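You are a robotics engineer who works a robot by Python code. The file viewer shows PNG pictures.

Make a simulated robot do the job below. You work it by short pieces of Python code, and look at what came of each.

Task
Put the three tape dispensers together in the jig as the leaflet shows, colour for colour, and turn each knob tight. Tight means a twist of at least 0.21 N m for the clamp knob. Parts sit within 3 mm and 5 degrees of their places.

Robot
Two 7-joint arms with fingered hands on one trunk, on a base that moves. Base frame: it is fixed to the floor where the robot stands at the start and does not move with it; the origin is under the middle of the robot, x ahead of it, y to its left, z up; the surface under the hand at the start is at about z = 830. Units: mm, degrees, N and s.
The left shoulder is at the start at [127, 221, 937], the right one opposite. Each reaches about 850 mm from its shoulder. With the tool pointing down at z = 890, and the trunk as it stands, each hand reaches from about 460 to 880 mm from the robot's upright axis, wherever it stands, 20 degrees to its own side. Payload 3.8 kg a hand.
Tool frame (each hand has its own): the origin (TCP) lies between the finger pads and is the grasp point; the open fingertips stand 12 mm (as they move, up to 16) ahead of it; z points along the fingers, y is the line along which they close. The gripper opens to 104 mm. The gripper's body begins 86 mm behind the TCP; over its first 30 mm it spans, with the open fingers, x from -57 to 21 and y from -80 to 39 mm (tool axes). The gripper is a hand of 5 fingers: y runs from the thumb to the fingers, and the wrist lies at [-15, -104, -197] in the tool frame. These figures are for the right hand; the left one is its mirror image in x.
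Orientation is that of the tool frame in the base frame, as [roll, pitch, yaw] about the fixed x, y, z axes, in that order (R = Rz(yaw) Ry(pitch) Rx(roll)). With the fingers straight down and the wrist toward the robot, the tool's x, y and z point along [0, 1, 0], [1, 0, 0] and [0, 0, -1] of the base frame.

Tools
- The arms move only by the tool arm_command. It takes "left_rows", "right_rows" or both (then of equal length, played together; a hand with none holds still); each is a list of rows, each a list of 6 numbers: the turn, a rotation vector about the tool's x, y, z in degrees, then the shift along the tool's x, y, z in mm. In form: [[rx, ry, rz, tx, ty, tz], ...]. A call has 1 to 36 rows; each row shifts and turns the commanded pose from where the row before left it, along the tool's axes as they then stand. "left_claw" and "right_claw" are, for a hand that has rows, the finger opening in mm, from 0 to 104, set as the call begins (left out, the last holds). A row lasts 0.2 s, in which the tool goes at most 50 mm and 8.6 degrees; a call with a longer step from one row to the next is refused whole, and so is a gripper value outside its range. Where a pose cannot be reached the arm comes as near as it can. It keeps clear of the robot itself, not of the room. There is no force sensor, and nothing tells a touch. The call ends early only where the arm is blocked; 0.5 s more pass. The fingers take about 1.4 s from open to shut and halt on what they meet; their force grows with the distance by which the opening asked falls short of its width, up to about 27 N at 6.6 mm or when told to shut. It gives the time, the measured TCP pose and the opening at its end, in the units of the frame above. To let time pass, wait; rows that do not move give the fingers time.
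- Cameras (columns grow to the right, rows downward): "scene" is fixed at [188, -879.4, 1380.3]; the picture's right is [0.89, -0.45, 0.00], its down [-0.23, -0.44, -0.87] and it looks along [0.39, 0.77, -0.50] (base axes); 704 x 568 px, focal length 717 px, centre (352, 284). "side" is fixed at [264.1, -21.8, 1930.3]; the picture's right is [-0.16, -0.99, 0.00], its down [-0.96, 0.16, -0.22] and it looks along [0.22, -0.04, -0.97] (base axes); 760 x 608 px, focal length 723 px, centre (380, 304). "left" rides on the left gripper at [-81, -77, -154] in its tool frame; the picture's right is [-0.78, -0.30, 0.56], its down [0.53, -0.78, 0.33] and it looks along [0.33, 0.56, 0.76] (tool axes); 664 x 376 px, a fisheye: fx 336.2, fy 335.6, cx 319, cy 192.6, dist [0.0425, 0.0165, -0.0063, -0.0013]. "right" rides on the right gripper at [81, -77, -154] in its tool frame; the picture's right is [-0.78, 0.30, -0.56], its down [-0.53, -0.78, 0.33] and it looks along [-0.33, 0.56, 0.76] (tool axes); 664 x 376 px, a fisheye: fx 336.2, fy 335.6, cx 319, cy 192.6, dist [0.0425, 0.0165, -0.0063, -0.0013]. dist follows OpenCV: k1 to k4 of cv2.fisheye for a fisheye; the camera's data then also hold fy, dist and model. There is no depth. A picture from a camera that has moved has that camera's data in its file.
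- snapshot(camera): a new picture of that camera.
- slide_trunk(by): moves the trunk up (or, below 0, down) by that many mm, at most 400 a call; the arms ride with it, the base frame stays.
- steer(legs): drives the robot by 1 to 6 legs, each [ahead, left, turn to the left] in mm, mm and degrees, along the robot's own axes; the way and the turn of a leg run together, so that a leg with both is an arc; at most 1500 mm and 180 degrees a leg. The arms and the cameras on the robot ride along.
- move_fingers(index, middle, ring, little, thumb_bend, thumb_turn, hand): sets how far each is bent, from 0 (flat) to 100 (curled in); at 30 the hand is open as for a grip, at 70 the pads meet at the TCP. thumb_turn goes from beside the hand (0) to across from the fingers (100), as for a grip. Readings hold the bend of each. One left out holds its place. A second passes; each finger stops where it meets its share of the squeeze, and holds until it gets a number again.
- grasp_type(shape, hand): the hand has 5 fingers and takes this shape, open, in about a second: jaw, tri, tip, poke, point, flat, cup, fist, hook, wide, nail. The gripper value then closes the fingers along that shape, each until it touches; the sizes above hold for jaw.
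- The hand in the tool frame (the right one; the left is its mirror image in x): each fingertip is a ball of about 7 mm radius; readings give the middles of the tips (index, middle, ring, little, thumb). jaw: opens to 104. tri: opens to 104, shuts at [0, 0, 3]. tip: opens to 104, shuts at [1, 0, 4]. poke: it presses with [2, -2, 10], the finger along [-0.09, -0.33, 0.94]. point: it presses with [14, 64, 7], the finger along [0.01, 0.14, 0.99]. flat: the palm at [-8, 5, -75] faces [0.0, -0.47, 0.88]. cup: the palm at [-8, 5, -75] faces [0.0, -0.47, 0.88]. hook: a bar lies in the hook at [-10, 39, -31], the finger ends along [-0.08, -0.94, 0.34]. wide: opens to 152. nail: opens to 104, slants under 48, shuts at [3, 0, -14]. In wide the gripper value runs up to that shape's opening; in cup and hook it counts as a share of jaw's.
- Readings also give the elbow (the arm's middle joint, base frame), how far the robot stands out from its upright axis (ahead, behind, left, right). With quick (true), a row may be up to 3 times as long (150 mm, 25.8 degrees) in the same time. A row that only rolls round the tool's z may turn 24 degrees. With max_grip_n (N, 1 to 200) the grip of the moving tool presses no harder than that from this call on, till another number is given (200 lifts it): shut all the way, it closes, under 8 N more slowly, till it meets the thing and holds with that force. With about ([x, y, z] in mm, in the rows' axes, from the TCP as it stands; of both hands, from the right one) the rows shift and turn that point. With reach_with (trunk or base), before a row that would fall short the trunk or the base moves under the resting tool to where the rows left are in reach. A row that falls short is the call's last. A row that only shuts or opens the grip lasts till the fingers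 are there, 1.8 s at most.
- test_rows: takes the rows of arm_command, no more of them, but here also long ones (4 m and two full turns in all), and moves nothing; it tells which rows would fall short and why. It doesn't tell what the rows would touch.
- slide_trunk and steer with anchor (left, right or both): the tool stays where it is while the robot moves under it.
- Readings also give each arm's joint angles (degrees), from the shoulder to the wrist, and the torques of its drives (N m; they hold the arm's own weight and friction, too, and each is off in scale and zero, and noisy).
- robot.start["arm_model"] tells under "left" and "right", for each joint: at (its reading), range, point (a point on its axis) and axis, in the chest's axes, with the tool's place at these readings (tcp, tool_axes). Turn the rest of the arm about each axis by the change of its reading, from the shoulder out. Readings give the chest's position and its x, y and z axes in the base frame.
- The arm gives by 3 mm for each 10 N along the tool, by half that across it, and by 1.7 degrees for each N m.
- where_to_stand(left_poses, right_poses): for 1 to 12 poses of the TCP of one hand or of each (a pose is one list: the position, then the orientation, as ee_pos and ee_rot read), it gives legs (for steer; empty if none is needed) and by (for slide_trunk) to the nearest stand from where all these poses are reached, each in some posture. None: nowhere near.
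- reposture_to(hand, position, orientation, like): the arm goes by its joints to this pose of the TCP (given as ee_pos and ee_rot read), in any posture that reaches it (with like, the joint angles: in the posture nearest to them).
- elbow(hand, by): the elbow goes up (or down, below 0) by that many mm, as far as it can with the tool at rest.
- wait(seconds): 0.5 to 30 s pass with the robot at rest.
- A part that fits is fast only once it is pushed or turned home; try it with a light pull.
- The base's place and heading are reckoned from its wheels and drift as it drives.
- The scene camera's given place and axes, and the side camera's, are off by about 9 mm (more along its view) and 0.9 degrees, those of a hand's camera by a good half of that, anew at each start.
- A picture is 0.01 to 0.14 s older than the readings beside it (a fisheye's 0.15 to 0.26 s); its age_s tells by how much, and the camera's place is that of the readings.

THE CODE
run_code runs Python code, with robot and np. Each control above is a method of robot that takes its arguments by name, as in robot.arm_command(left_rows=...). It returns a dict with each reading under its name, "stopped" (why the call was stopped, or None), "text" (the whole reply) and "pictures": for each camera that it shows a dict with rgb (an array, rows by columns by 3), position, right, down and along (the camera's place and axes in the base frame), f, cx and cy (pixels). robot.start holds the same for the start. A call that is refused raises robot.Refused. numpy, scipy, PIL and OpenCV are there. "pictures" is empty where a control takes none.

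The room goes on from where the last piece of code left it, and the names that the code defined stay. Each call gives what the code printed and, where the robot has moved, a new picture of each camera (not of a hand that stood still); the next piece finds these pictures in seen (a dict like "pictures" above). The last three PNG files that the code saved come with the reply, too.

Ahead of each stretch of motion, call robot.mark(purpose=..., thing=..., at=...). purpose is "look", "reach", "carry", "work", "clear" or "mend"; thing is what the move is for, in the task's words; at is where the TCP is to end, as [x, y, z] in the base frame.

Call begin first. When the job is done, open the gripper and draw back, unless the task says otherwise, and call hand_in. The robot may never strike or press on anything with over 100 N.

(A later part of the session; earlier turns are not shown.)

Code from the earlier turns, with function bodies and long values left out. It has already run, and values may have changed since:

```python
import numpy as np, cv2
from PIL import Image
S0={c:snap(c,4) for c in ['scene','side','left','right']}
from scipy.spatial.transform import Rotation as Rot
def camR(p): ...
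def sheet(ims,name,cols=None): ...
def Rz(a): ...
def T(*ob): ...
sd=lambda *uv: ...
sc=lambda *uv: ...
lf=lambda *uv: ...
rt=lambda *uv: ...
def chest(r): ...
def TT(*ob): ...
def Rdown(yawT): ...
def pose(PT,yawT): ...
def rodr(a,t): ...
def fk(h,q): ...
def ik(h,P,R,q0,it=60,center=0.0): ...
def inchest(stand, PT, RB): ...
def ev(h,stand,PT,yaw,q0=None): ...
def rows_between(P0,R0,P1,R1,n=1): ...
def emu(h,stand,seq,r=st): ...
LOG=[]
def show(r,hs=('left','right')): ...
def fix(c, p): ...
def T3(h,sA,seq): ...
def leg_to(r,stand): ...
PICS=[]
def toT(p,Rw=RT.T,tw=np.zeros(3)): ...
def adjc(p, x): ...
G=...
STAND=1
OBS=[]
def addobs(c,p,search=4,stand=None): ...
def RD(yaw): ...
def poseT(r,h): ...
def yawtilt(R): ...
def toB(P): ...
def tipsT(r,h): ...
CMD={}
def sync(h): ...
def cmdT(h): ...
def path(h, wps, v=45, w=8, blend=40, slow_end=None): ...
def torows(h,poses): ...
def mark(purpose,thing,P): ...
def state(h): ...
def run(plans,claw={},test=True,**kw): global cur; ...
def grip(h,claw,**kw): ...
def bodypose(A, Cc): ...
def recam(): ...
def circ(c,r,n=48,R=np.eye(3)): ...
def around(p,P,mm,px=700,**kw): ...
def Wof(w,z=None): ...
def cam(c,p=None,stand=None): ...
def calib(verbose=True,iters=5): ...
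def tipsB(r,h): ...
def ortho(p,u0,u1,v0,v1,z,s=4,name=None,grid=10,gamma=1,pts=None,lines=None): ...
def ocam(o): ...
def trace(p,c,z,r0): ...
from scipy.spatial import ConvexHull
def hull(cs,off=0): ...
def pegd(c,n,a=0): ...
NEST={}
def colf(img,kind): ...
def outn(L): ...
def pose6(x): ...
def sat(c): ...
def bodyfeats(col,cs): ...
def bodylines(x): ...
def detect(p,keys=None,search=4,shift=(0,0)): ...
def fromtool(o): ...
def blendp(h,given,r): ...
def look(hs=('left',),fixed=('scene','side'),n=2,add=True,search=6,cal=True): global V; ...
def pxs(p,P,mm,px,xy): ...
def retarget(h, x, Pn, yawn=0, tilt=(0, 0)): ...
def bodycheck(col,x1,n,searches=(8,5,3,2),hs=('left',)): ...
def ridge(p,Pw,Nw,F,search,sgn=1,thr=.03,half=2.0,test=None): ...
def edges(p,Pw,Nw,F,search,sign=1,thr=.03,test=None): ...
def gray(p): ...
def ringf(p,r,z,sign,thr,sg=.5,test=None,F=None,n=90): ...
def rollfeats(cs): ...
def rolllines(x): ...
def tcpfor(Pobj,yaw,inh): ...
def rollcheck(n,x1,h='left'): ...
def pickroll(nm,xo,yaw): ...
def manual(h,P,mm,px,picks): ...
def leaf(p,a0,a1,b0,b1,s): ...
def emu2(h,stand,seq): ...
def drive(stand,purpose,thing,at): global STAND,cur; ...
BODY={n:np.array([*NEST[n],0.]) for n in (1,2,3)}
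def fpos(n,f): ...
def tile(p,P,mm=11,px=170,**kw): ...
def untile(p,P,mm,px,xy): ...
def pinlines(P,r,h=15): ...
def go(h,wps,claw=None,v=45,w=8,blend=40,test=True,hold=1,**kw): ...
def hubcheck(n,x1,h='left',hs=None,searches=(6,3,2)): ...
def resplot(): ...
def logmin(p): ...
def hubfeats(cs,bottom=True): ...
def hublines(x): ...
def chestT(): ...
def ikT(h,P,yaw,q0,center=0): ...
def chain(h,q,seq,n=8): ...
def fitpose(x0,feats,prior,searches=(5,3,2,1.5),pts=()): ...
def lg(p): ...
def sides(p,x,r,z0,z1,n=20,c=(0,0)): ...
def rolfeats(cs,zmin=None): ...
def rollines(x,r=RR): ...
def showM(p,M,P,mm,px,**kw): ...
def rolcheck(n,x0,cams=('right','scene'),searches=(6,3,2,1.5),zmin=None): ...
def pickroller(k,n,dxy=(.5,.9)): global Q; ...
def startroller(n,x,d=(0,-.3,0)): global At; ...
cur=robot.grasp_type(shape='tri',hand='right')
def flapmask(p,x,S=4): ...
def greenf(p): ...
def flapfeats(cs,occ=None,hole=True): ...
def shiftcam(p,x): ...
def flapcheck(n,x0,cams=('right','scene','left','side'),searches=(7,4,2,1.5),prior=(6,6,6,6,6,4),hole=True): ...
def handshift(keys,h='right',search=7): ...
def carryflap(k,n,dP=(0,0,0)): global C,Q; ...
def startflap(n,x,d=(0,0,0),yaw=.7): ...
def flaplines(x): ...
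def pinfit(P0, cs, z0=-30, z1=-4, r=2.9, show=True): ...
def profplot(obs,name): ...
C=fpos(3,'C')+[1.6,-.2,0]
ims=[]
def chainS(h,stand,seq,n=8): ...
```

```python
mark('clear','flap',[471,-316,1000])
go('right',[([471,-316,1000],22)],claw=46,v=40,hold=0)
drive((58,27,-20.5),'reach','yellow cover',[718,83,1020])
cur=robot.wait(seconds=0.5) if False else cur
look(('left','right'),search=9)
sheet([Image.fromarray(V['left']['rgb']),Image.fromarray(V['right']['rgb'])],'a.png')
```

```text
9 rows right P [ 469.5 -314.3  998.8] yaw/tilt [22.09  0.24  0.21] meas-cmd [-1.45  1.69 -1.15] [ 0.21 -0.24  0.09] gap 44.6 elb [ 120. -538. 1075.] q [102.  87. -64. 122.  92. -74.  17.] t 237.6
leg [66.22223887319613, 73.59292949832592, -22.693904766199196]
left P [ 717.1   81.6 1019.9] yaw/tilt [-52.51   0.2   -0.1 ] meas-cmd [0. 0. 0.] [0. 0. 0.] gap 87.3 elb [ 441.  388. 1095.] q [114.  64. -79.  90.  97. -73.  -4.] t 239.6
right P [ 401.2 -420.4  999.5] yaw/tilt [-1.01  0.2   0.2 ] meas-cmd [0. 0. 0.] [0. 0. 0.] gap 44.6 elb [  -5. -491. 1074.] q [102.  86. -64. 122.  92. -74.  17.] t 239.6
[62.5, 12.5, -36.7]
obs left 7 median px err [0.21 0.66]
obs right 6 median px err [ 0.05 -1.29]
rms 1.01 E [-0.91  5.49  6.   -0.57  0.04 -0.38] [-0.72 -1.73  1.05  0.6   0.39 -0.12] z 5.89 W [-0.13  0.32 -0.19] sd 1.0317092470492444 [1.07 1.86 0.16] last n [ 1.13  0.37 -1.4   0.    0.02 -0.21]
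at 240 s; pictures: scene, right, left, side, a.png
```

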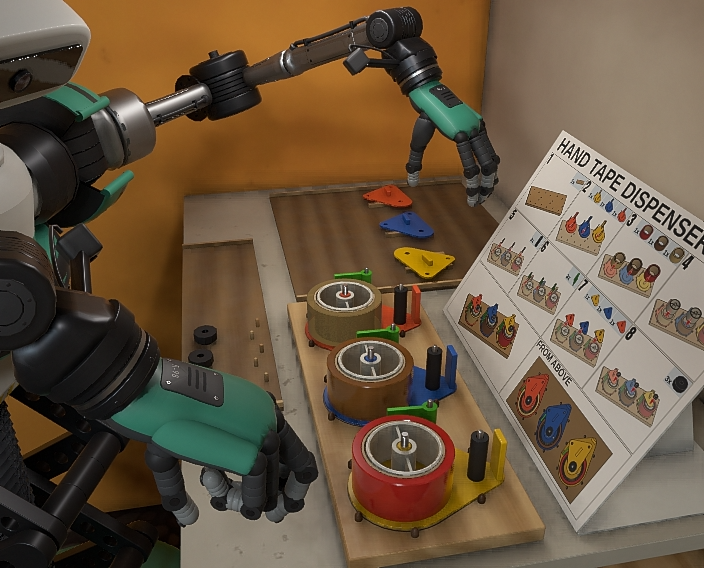

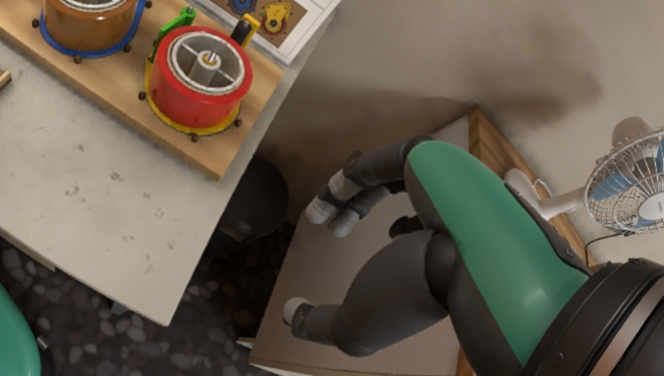

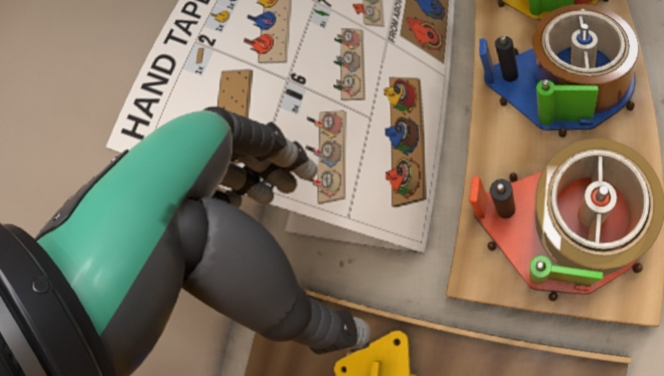

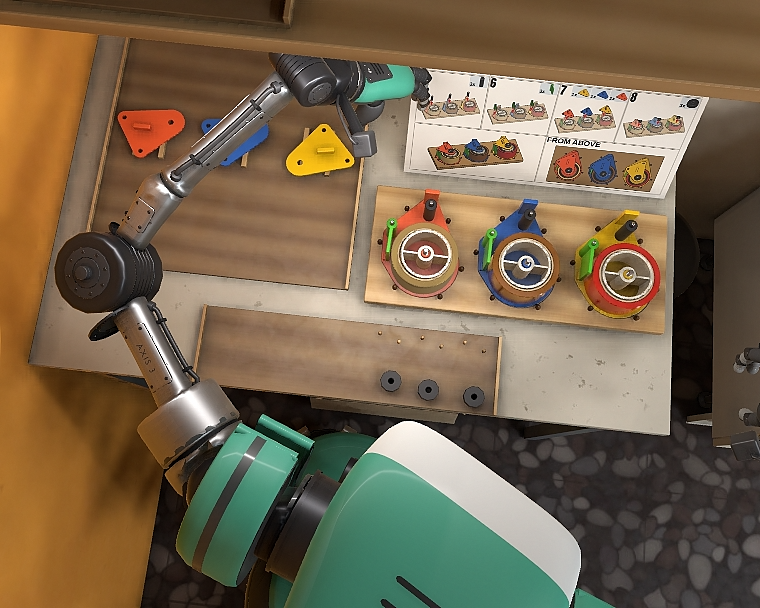

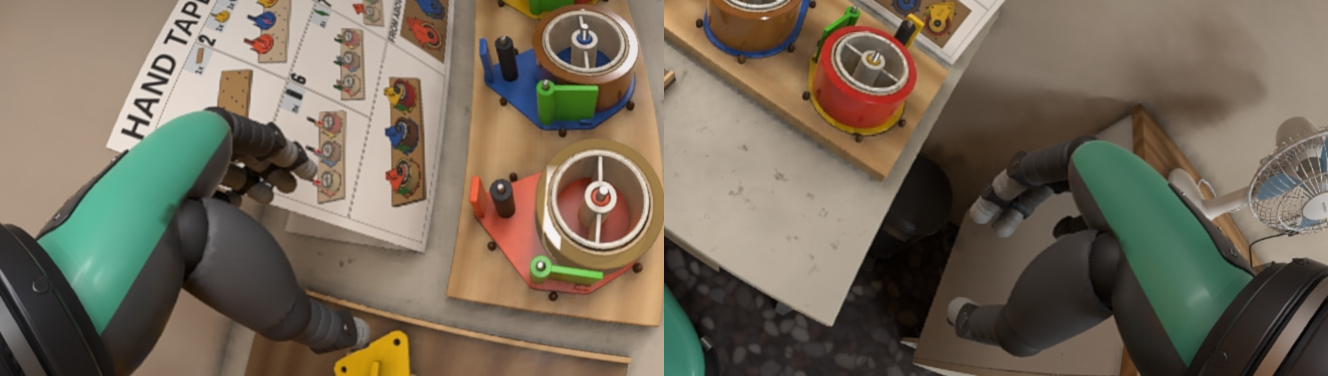

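```python
look(('left','right'),n=6,add=False)
V0={k:v for k,v in V.items()}
ims=[]
for n in (1,2,3):
    for c_ in ('scene','side','left' if n<3 else 'right'):
        for f in 'SAC':
            P_=fpos(n,f); ims.append(tile(V[c_],P_,11,200,gamma=.8,lines=[circ(P_,4 if f=='S' else 3,24)] if f=='S' else [circ(P_-[0,0,2],3,24)],lines2=[circ([P_[0],P_[1],911.4],8.4 if f!='S' else 6.2,32)]))
sheet(ims,'a.png',9)
ortho(V['side'],500,680,-360,100,911.4,s=3.6,name='b.png',grid=20,lines=sum([flaplines([*fpos(n,'C')[:2],911.4,0,0,BODY[n][2]])[:4:3] for n in (1,2,3)],[]))
```

```text
at 240 s; pictures: a.png, b.png
```

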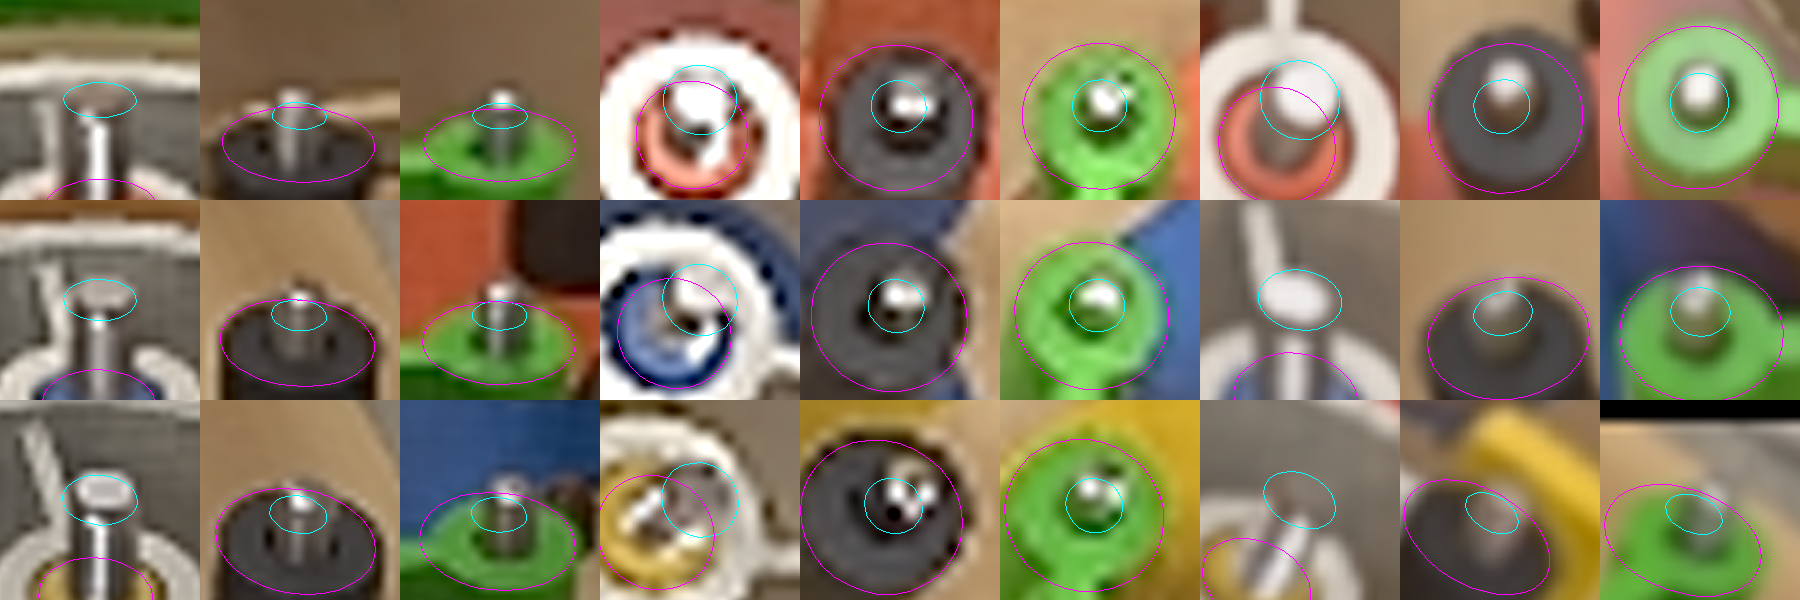

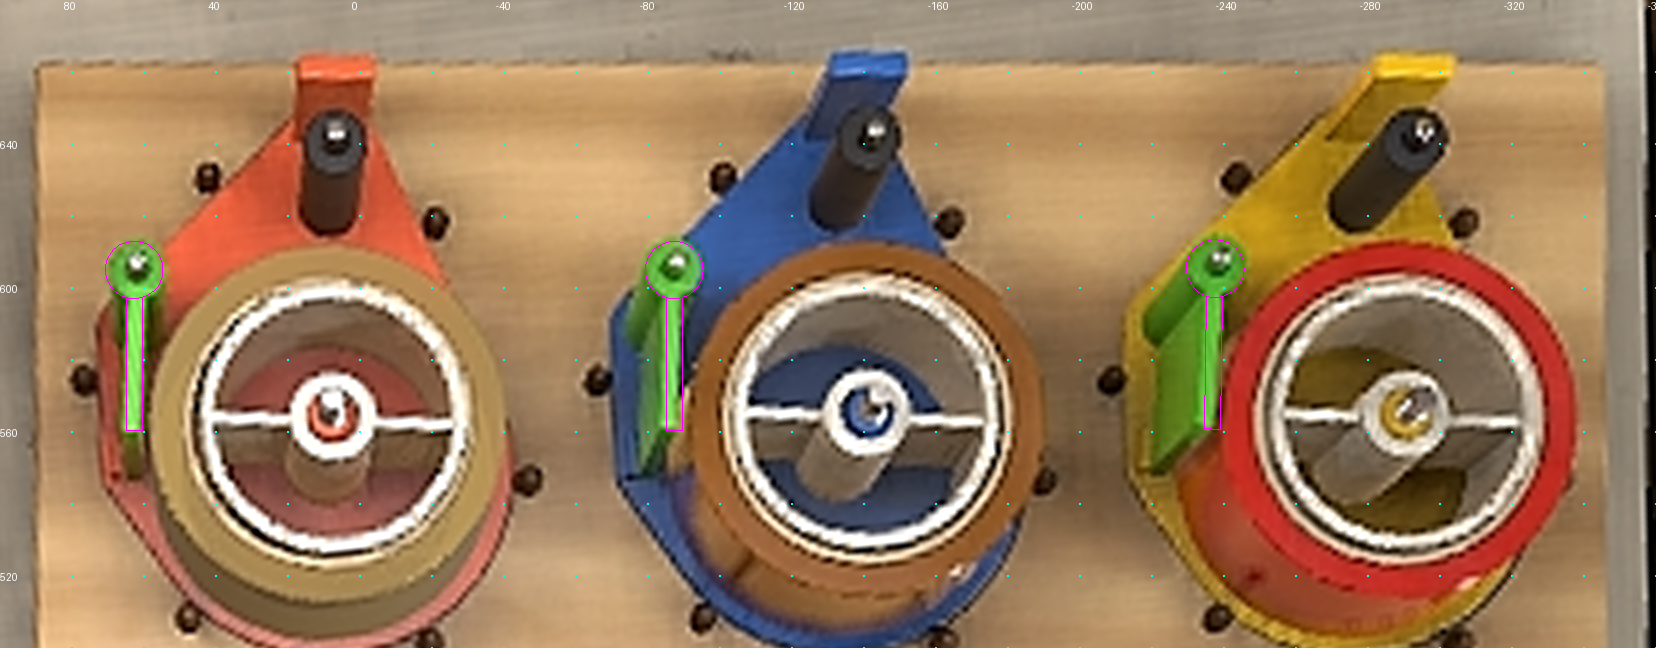

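```python
BODY[1]=np.array(BODY[1],float)+[-.2,-.3,0]; BODY[3]=np.array(BODY[3],float)+[.5,.1,0]
def covpose(k):
    B,A_,C_=[G['X']['c'+k+f] for f in 'BAC']; m=np.array([[0,0],[76,0],[40,54.5]]); w=np.array([B,A_,C_])[:,:2]
    a,b=m-m.mean(0),w-w.mean(0); th=np.degrees(np.arctan2((a[:,0]*b[:,1]-a[:,1]*b[:,0]).sum(),(a*b).sum())); o=w.mean(0)-Rz(th)[:2,:2]@m.mean(0)
    return np.array([*o,B[2],0,0,th])
COV={k:covpose(k) for k in 'rby'}; print(COV)
TAB=np.array([39.5,12.0,0]); TL,TW,TH_=13,3,10
def covlines(x):
    P,R=pose6(np.array(x,float)); t=np.array([[-TL,-TW,0],[TL,-TW,0],[TL,TW,0],[-TL,TW,0],[-TL,-TW,0]])+TAB
    return [L@R.T+P for L in (circ([0,0,0],4.6),circ([76,0,0],3.6),circ([40,54.5,0],3.6),t,t+[0,0,TH_])]
def obscam(o): return adjc(cam(o['c'],o['p'],o['stand']),o['n'])
ims=[]
for k in 'ybr':
    Pt_=pose6(COV[k])[0]+pose6(COV[k])[1]@TAB; cand=[]
    for o in OBS:
        if 'p' in o and sum(('c'+k+f) in o['ob'] for f in 'ABC')==3: q=obscam(o); cand.append((np.linalg.norm(q['position']-Pt_),q))
    cand.sort(key=lambda a:a[0]); print(k,Pt_,[round(c[0]) for c in cand])
    ims+=[tile(p,Pt_,32,440,lines=covlines(COV[k]),gamma=.9) for p in [V['scene'],V['side'],cand[0][1],cand[len(cand)//2][1]]]
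sheet(ims,'a.png',4)
```

```text
{'r': array([754.95, 436.9 , 852.45,   0.  ,   0.  ,  89.67]), 'b': array([756.31, 299.78, 852.43,   0.  ,   0.  ,  89.98]), 'y': array([709.54, 220.44, 852.63,   0.  ,   0.  , -81.25])}
y [727.41 183.23 852.63] [325, 331, 350, 416, 416, 416, 416, 416, 416, 416, 416, 417, 417, 417, 417, 417, 417, 545, 545, 560, 561]
b [744.32 339.28 852.43] [354]
r [743.18 476.46 852.45] []
Traceback (most recent call last):
  File "code127", line 18, in <module>
    ims+=[tile(p,Pt_,32,440,lines=covlines(COV[k]),gamma=.9) for p in [V['scene'],V['side'],cand[0][1],cand[len(cand)//2][1]]]
                                                                                            ~~~~^^^
IndexError: list index out of range
at 240 s; pictures: none, as the robot has not moved
```

```python
ims=[]
for k in 'ybr':
    Pt_=pose6(COV[k])[0]+pose6(COV[k])[1]@TAB; cand=[]
    for o in OBS:
        if 'p' in o and sum(('c'+k+f) in o['ob'] for f in 'ABC')>=1: q=obscam(o); cand.append((np.linalg.norm(q['position']-Pt_),q))
    cand.sort(key=lambda a:a[0]); print(k,Pt_,[round(c[0]) for c in cand][:6])
    ims+=[tile(p,Pt_,32,440,lines=covlines(COV[k]),gamma=.9) for p in [V['scene'],V['side'],cand[0][1],cand[1][1]]]
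sheet(ims,'a.png',4)
```

```text
y [727.41 183.23 852.63] [325, 331, 348, 348, 350, 375]
b [744.32 339.28 852.43] [354, 359, 408, 411, 433, 433]
r [743.18 476.46 852.45] [358, 481, 481, 482, 482, 482]
at 240 s; pictures: a.png
```

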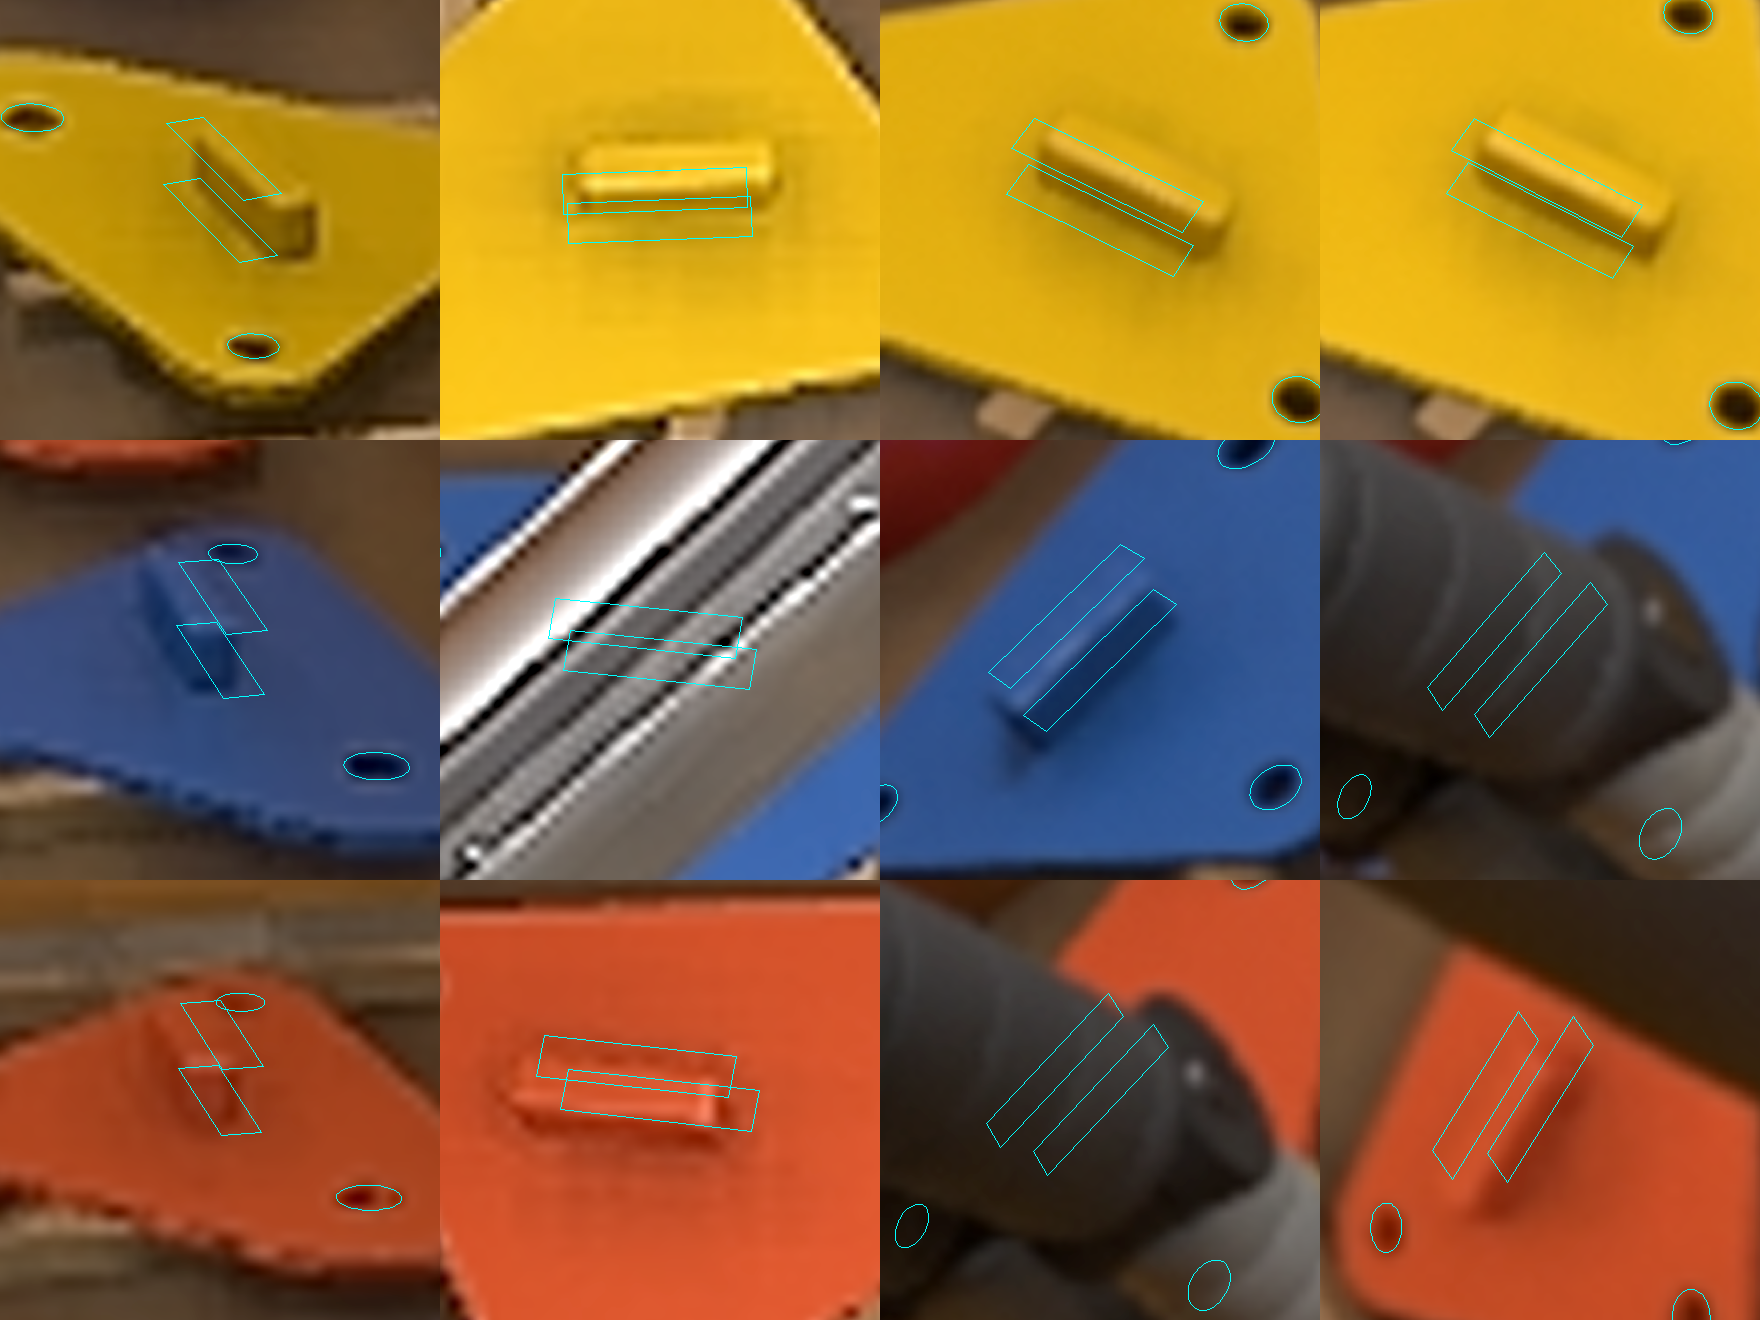

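```python
TAB=np.array([43,16.,0]); TL,TW,TH_=13.3,3,9
ims=[]
for k in 'ybr':
    Pt_=pose6(COV[k])[0]+pose6(COV[k])[1]@TAB; cand=[]
    for o in OBS:
        if 'p' in o and sum(('c'+k+f) in o['ob'] for f in 'ABC')>=1: q=obscam(o); cand.append((np.linalg.norm(q['position']-Pt_),q))
    cand.sort(key=lambda a:a[0]); print(k,Pt_)
    ims+=[tile(p,Pt_,24,440,lines=covlines(COV[k]),gamma=.9) for p in [V['scene'],V['side'],cand[0][1]]]
Pt_=pose6(COV['y'])[0]+pose6(COV['y'])[1]@TAB
sheet(ims,'a.png',3)
sheet([tile(p,Pt_,70,800,lines=covlines(COV['y']),gamma=.8) for p in [V['scene'],V['side']]],'b.png')
```

```text
y [731.9  180.38 852.63]
b [740.32 342.79 852.43]
r [739.2  479.99 852.45]
at 240 s; pictures: a.png, b.png
```

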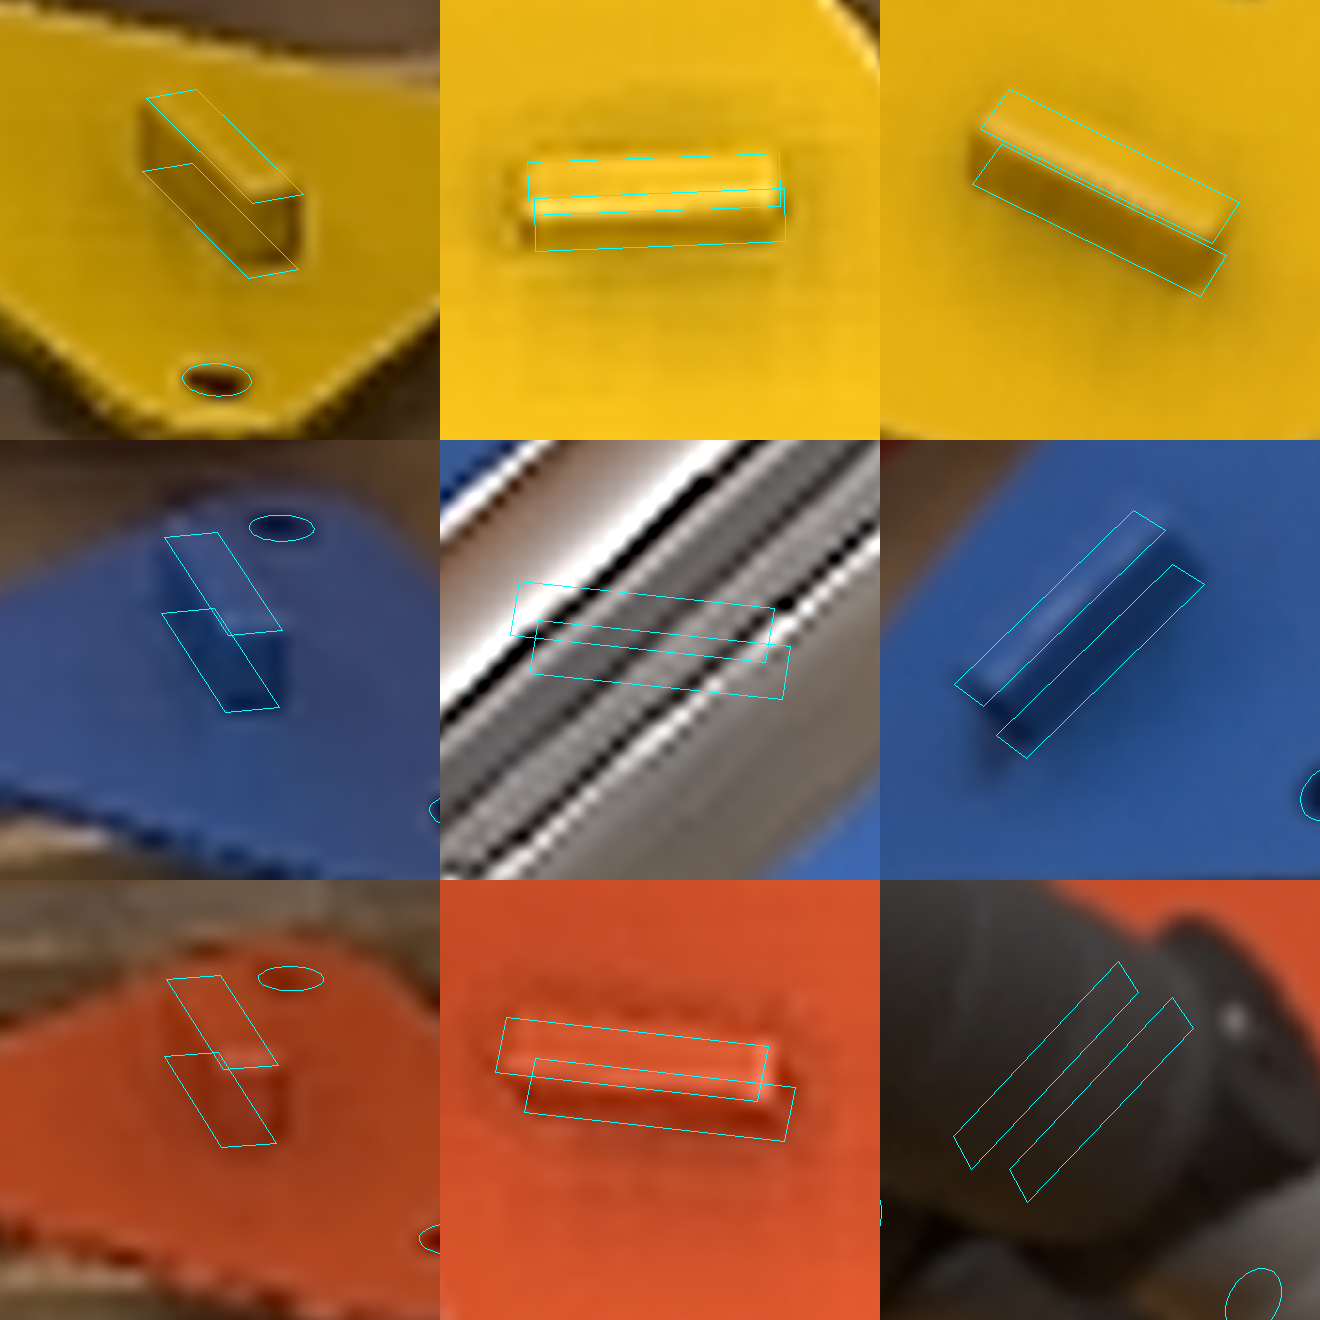

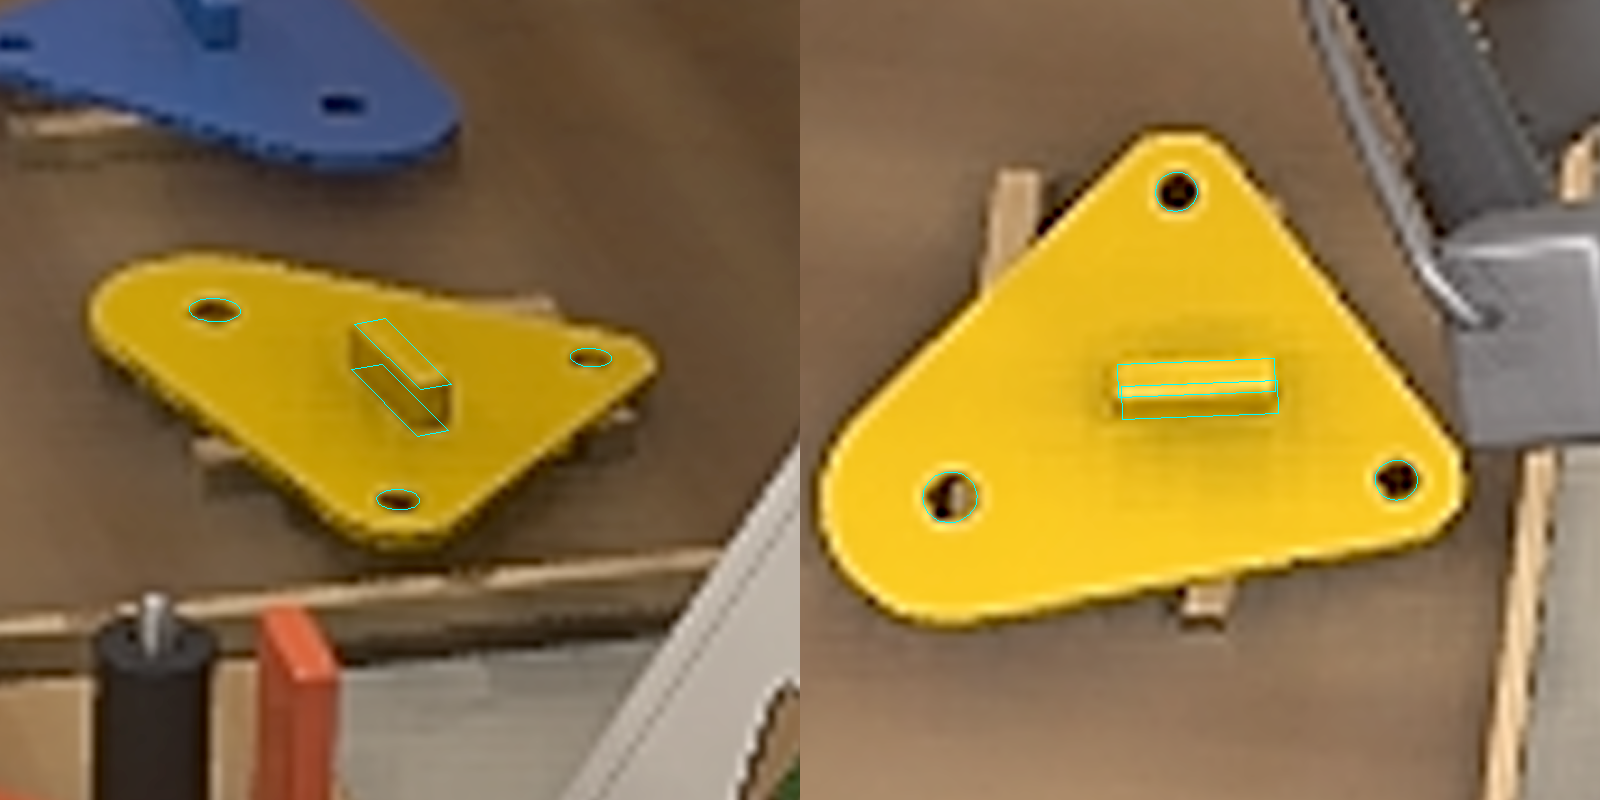

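```python
RB_,RA_=21.8,11.3
def covoutline(n=200):
    a=np.linspace(0,2*np.pi,n,endpoint=False); pts=np.vstack([np.array(c)+r*np.stack([np.cos(a),np.sin(a)],1) for c,r in (((0,0),RB_),((76,0),RA_),((40,54.5),RA_))])
    h=ConvexHull(pts); L=pts[h.vertices]; L=np.vstack([L,L[:1]]); s=np.r_[0,np.cumsum(np.linalg.norm(np.diff(L,axis=0),axis=1))]; t=np.linspace(0,s[-1],121)
    return np.stack([np.interp(t,s,L[:,0]),np.interp(t,s,L[:,1]),0*t],1)
CO=covoutline()
def covlines(x,th=4,tab=True):
    P,R=pose6(np.array(x,float)); t=np.array([[-TL,-TW,0],[TL,-TW,0],[TL,TW,0],[-TL,TW,0],[-TL,-TW,0]])+TAB
    return [L@R.T+P for L in [circ([0,0,0],4.6),circ([76,0,0],3.6),circ([40,54.5,0],3.6),CO]+([CO-[0,0,th]] if th else [])+([t+[0,0,TH_]] if tab else [])]
def gripballs(x,cen,psi,w):
    P,R=pose6(np.array(x,float)); n=np.array([np.cos(np.radians(psi)),np.sin(np.radians(psi)),0]); t=np.array([-n[1],n[0],0]); c=np.array([*cen,-1.])
    return np.array([c+(w/2+6.5)*n+8.4*t,c+(w/2+6.5)*n-8.4*t,c-(w/2+7)*n])@R.T+P
GB={'y':gripballs(COV['y'],(22,14.5),33.4,96.5),'b':gripballs(COV['b'],(44,25.3),-82,81.6),'r':gripballs(COV['r'],(44,25.3),-82,81.6)}
sd_old=cam('side',S0['side']) if isinstance(S0,dict) and 'side' in S0 else None
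print(type(S0), list(PICS)[:10] if hasattr(PICS,'keys') else len(PICS))
ims=[]
for k in 'ybr':
    Pt_=pose6(COV[k])[0]+pose6(COV[k])[1]@[33,15,0]; cand=[]
    for o in OBS:
        if 'p' in o and sum(('c'+k+f) in o['ob'] for f in 'ABC')>=1: q=obscam(o); cand.append((np.linalg.norm(q['position']-Pt_),q))
    cand.sort(key=lambda a:a[0])
    ims+=[tile(p,Pt_,75,560,lines=covlines(COV[k],0,False),lines2=[circ(b,6.5) for b in GB[k]],gamma=.7) for p in [V['scene'],sd_old if sd_old is not None else V['side'],cand[0][1]]]
sheet(ims,'a.png',3)
```

```text
<class 'dict'> 4
at 240 s; pictures: a.png
```

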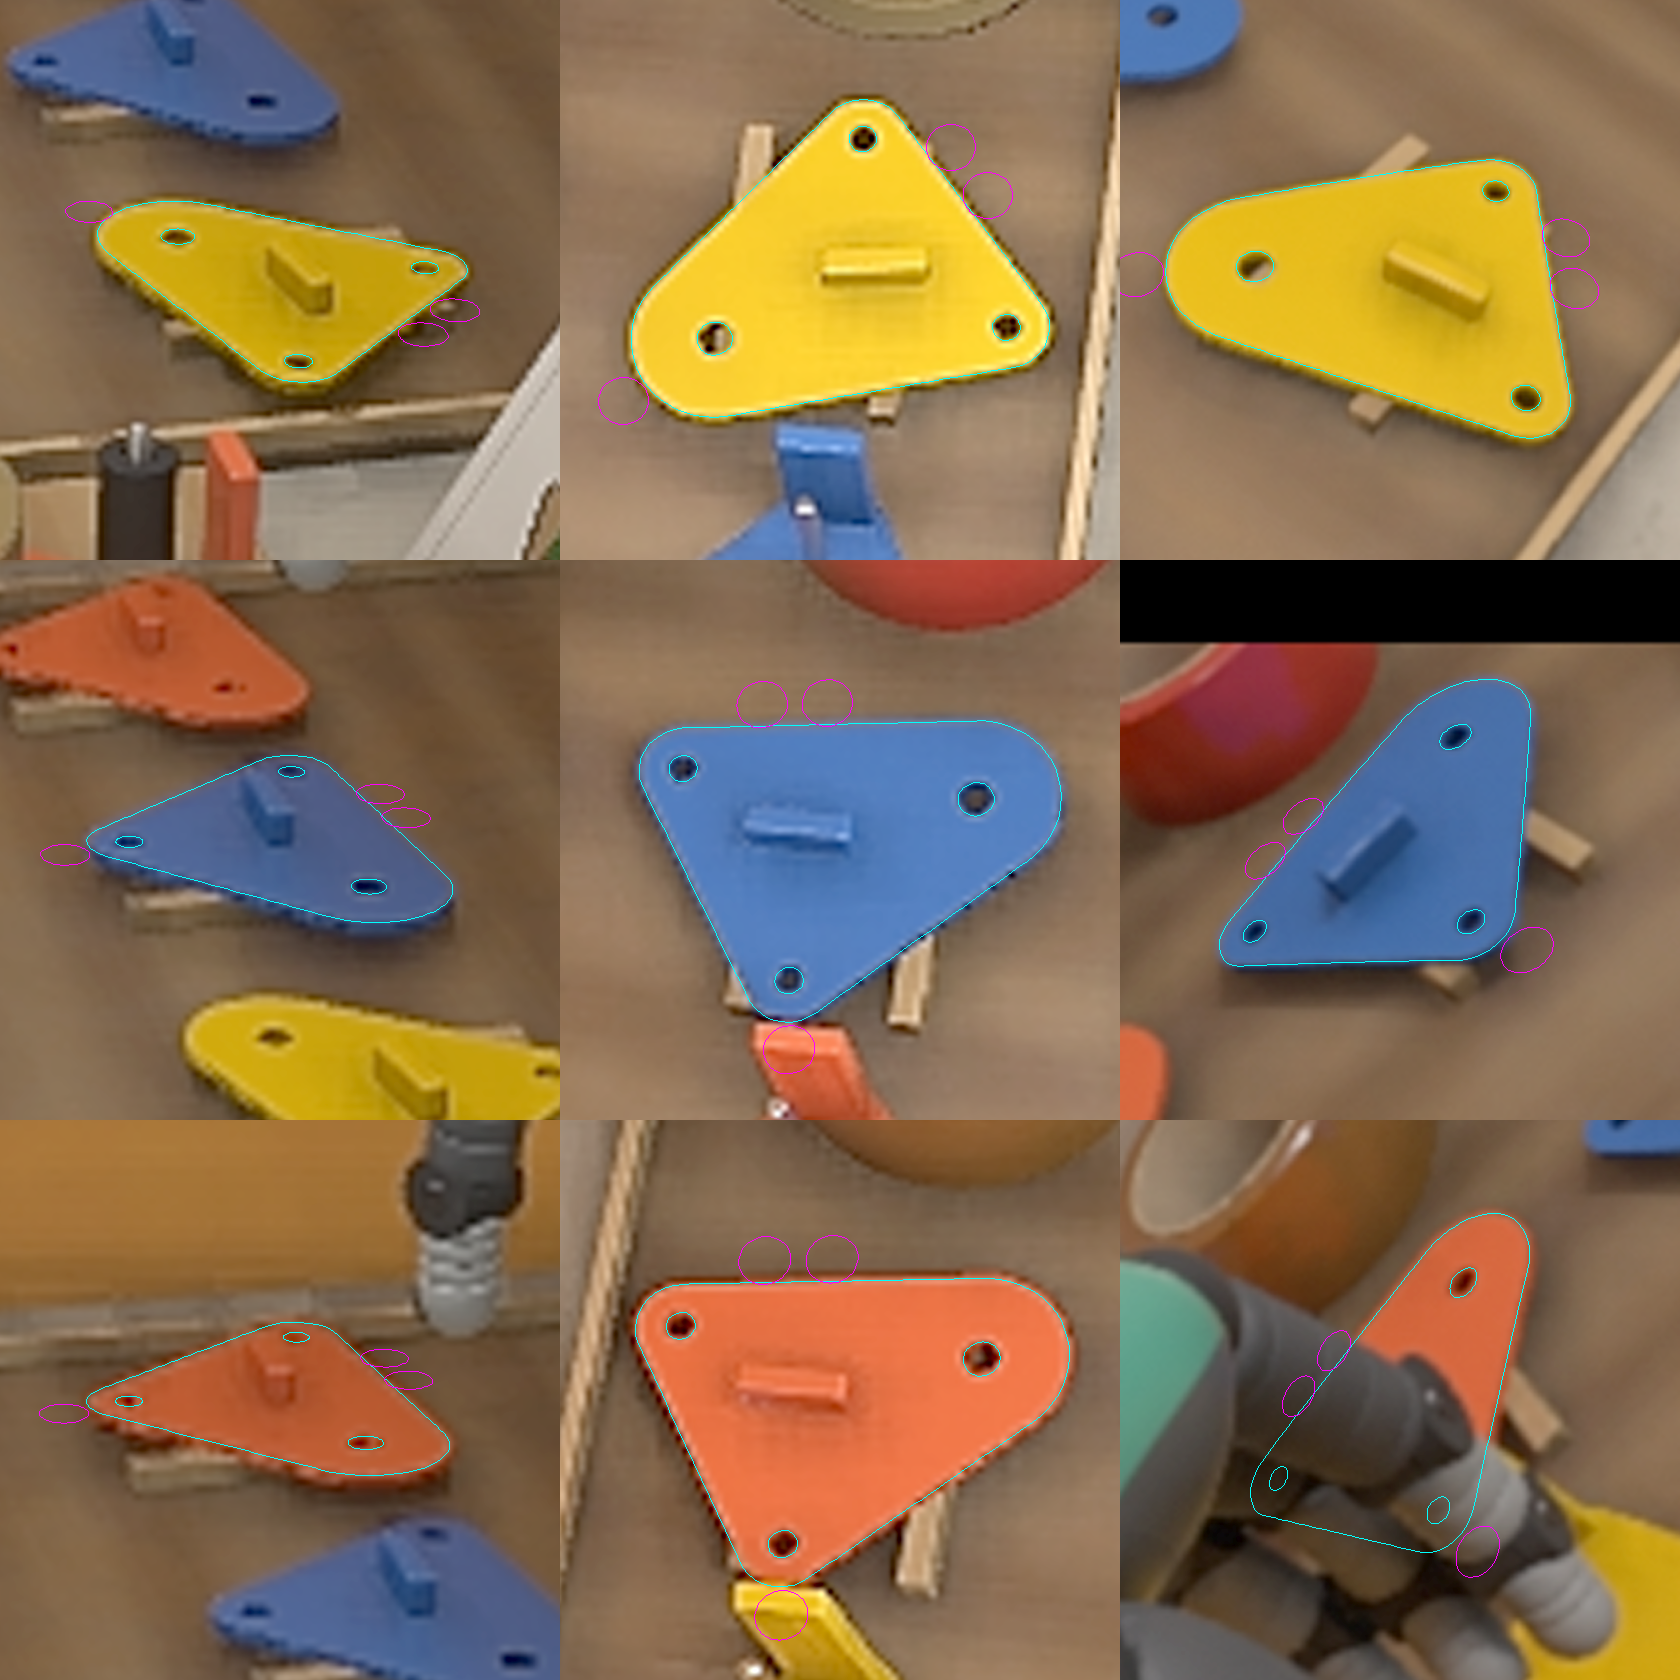

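```python
def covgrip(k):
    psi,cen=(28.5,(23.4,12.7)) if k=='y' else (-82.1,(44.1,25.1))
    P,R=pose6(COV[k]); return P+R@[*cen,0],COV[k][5]+psi,psi,np.array([*cen,0])
def test(h,wps):
    p=path(h,wps,140,24,0); out=[]
    Pc,Rc=cmdT(h); Rw,tw=Wof(G['W'][STAND]); rows=[]; Pb,Rb=CMD[h]
    for P_,y_ in wps:
        Pn=toB(P_); Rn=Rw.T@(RD(y_) if np.isscalar(y_) else y_); n=max(1,int(np.ceil(np.degrees(Rot.from_matrix(Rb.T@Rn).magnitude())/100)))
        rows+=rows_between(Pb,Rb,Pn,Rn,n); Pb,Rb=Pn,Rn
    print(robot.test_rows(**{h+'_rows':[[float(a) for a in rr] for rr in rows]})['text'].split('\ntime_s')[0][:500])
Pg,yg,psi,cen=covgrip('y'); print(Pg,yg)
for ps in (28,33,37):
    Pp=np.array([*BODY[3][:2],0])+cen
    test('left',[(Pg+[0,0,40],yg),(Pg,yg),(Pg+[0,0,105],yg),(Pp+[0,0,960],ps),(Pp+[0,0,920],ps),(Pp+[0,0,970],ps)])
chainS('left',(58,27,-20.5),[(Pg.round(),-53),((588,-279,960),28),((588,-279,920),33)])
seq=[]
for k,n in (('b',2),('r',1)):
    Pg,yg,psi,cen=covgrip(k); Pp=np.array([*BODY[n][:2],0])+cen; print(Pg,yg,Pp)
    seq+=[(Pg+[0,0,100],yg),(Pg,yg),(Pg+[0,0,105],yg),(Pp+[0,0,960],psi),(Pp+[0,0,915],psi),(Pp+[0,0,970],psi)]
test('left',seq)
```

```text
[725.65 199.25 852.63] -52.752944366404705
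every row is in reach
left fingertips at the last pose, as now bent (base frame): [[542.0, -421.0, 961.0], [538.0, -405.0, 961.0], [534.0, -388.0, 965.0], [529.0, -375.0, 980.0], [440.0, -437.0, 963.0]]
every row is in reach
left fingertips at the last pose, as now bent (base frame): [[541.0, -417.0, 961.0], [536.0, -400.0, 961.0], [531.0, -384.0, 965.0], [525.0, -371.0, 980.0], [441.0, -442.0, 963.0]]
left hand would fall short: row 6 (row 6: joint 2 at its end (1 is at the shoulder); short by 13.0 mm and 0.0 degrees; the last pose is in reach with the trunk moved by -50.0 mm; with reach_with the robot looks for a place from which the rows are in reach)
left fingertips at the last pose, as now bent (base frame): [[540.0, -413.0, 961.0], [534.0, -397.0, 961.0], [528.0, -382.0, 965.0], [521.0, -369.0, 980.0], [442.0, -445.0, 963.0]]
   [726. 199. 853.] -53 q [ 97.  80. -85.  92. 104. -54. -25.] e 0.0 elb [ 384.  445. 1061.]
   (588, -279, 960) 28 q [ 114.  -18.  -87.   43.   60. -107.  102.] e 0.0 elb [ 416.    4. 1116.]
   (588, -279, 920) 33 q [ 110.  -21.  -89.   40.   59. -107.  107.] e 0.0 elb [ 410.   -5. 1095.]
[731.22 343.89 852.43] 7.8828615824480295 [ 609.07 -116.72    0.  ]
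[730.11 481.14 852.45] 7.567897694788968 [608.92  33.02   0.  ]
every row is in reach
left fingertips at the last pose, as now bent (base frame): [[581.0, -181.0, 961.0], [598.0, -184.0, 961.0], [615.0, -186.0, 965.0], [629.0, -186.0, 980.0], [601.0, -80.0, 962.0]]
at 240 s; pictures: scene, side
```

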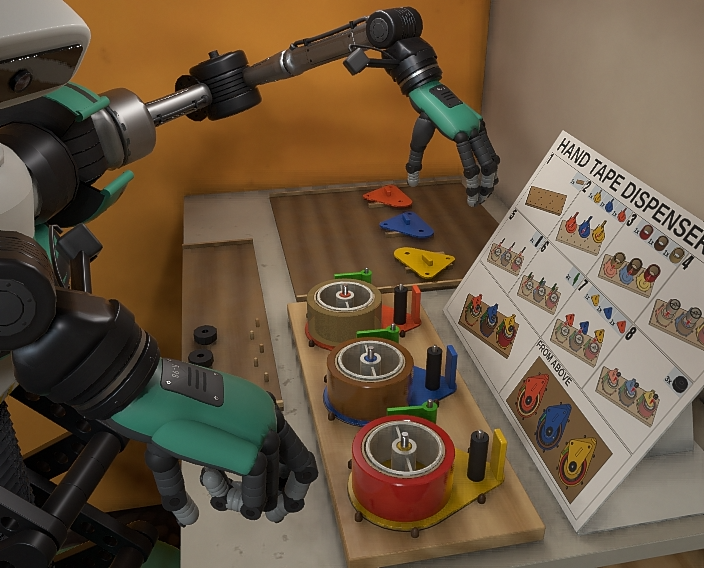

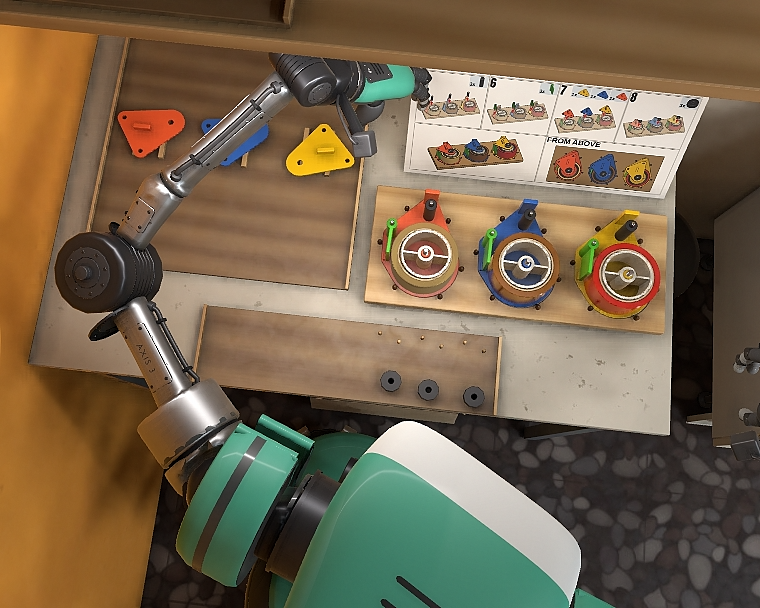

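```python
Pg,yg,psi,cen=covgrip('y'); Pg[2]=854.3
mark('reach','yellow cover',Pg)
cur=robot.grasp_type(shape='tri',hand='left'); LOG.append(cur); sync('left')
go('left',[(Pg+[0,0,70],yg),(Pg+[0,0,17],yg)],claw=104,v=[45,18],blend=25,hold=2)
print(cur['left_fingertips'],cur['left_finger_gap'])
look(('left',))
def tipsC(h):
    # fingertips placed by the registered hand camera
    P,R=poseT(cur,h); a=cam(h,V['raw'+h]); b=V[h]; D=camR(b).T@camR(a); return (tipsT(cur,h)-a['position'])@D.T+b['position']
tb=tipsC('left')[[0,1,4]]; Pc_,Rc_=pose6(COV['y']); print('tips in cover frame',((tb-Pc_)@Rc_).round(1)); print(((tipsT(cur,'left')[[0,1,4]]-Pc_)@Rc_).round(1))
sheet([tile(V[c_],Pg,80,800,lines=covlines(COV['y'],0,False),lines2=[circ(b,6.5) for b in tb],gamma=.7) for c_ in ('left','scene')],'a.png')
```

```text
10 rows left P [726.3 198.2 872.6] yaw/tilt [-52.62   0.2   -0.1 ] meas-cmd [ 0.67 -1.07  1.29] [-0.1  -0.2   0.13] gap 103.2 elb [ 381.  449. 1056.] q [ 96.  80. -81.  93. 103. -56. -24.] t 242.7
[[-8.0, 54.6, 4.1], [8.8, 58.9, 4.1], [24.9, -7.1, -55.4], [37.1, -8.8, -61.5], [-0.6, -60.5, 2.4]] 103.2
obs left 5 median px err [ 0.43 -1.63]
rms 1.01 E [-0.9   5.47  6.   -0.57  0.04 -0.38] [-0.71 -1.72  1.06  0.6   0.39 -0.12] z 5.83 W [ 0.06  0.99 -0.22] sd 1.0310793444966333 [0.79 1.6  0.13] last n [-0.06  0.35  0.21 -0.08 -0.    0.06]
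tips in cover frame [[ 75.6  32.9  15.6]
 [ 71.3  49.7  15.7]
 [-29.  -15.7  17.1]]
[[ 76.1  32.7  16. ]
 [ 71.8  49.5  16. ]
 [-28.5 -15.9  17.3]]
at 243 s; pictures: scene, left, side, a.png
```

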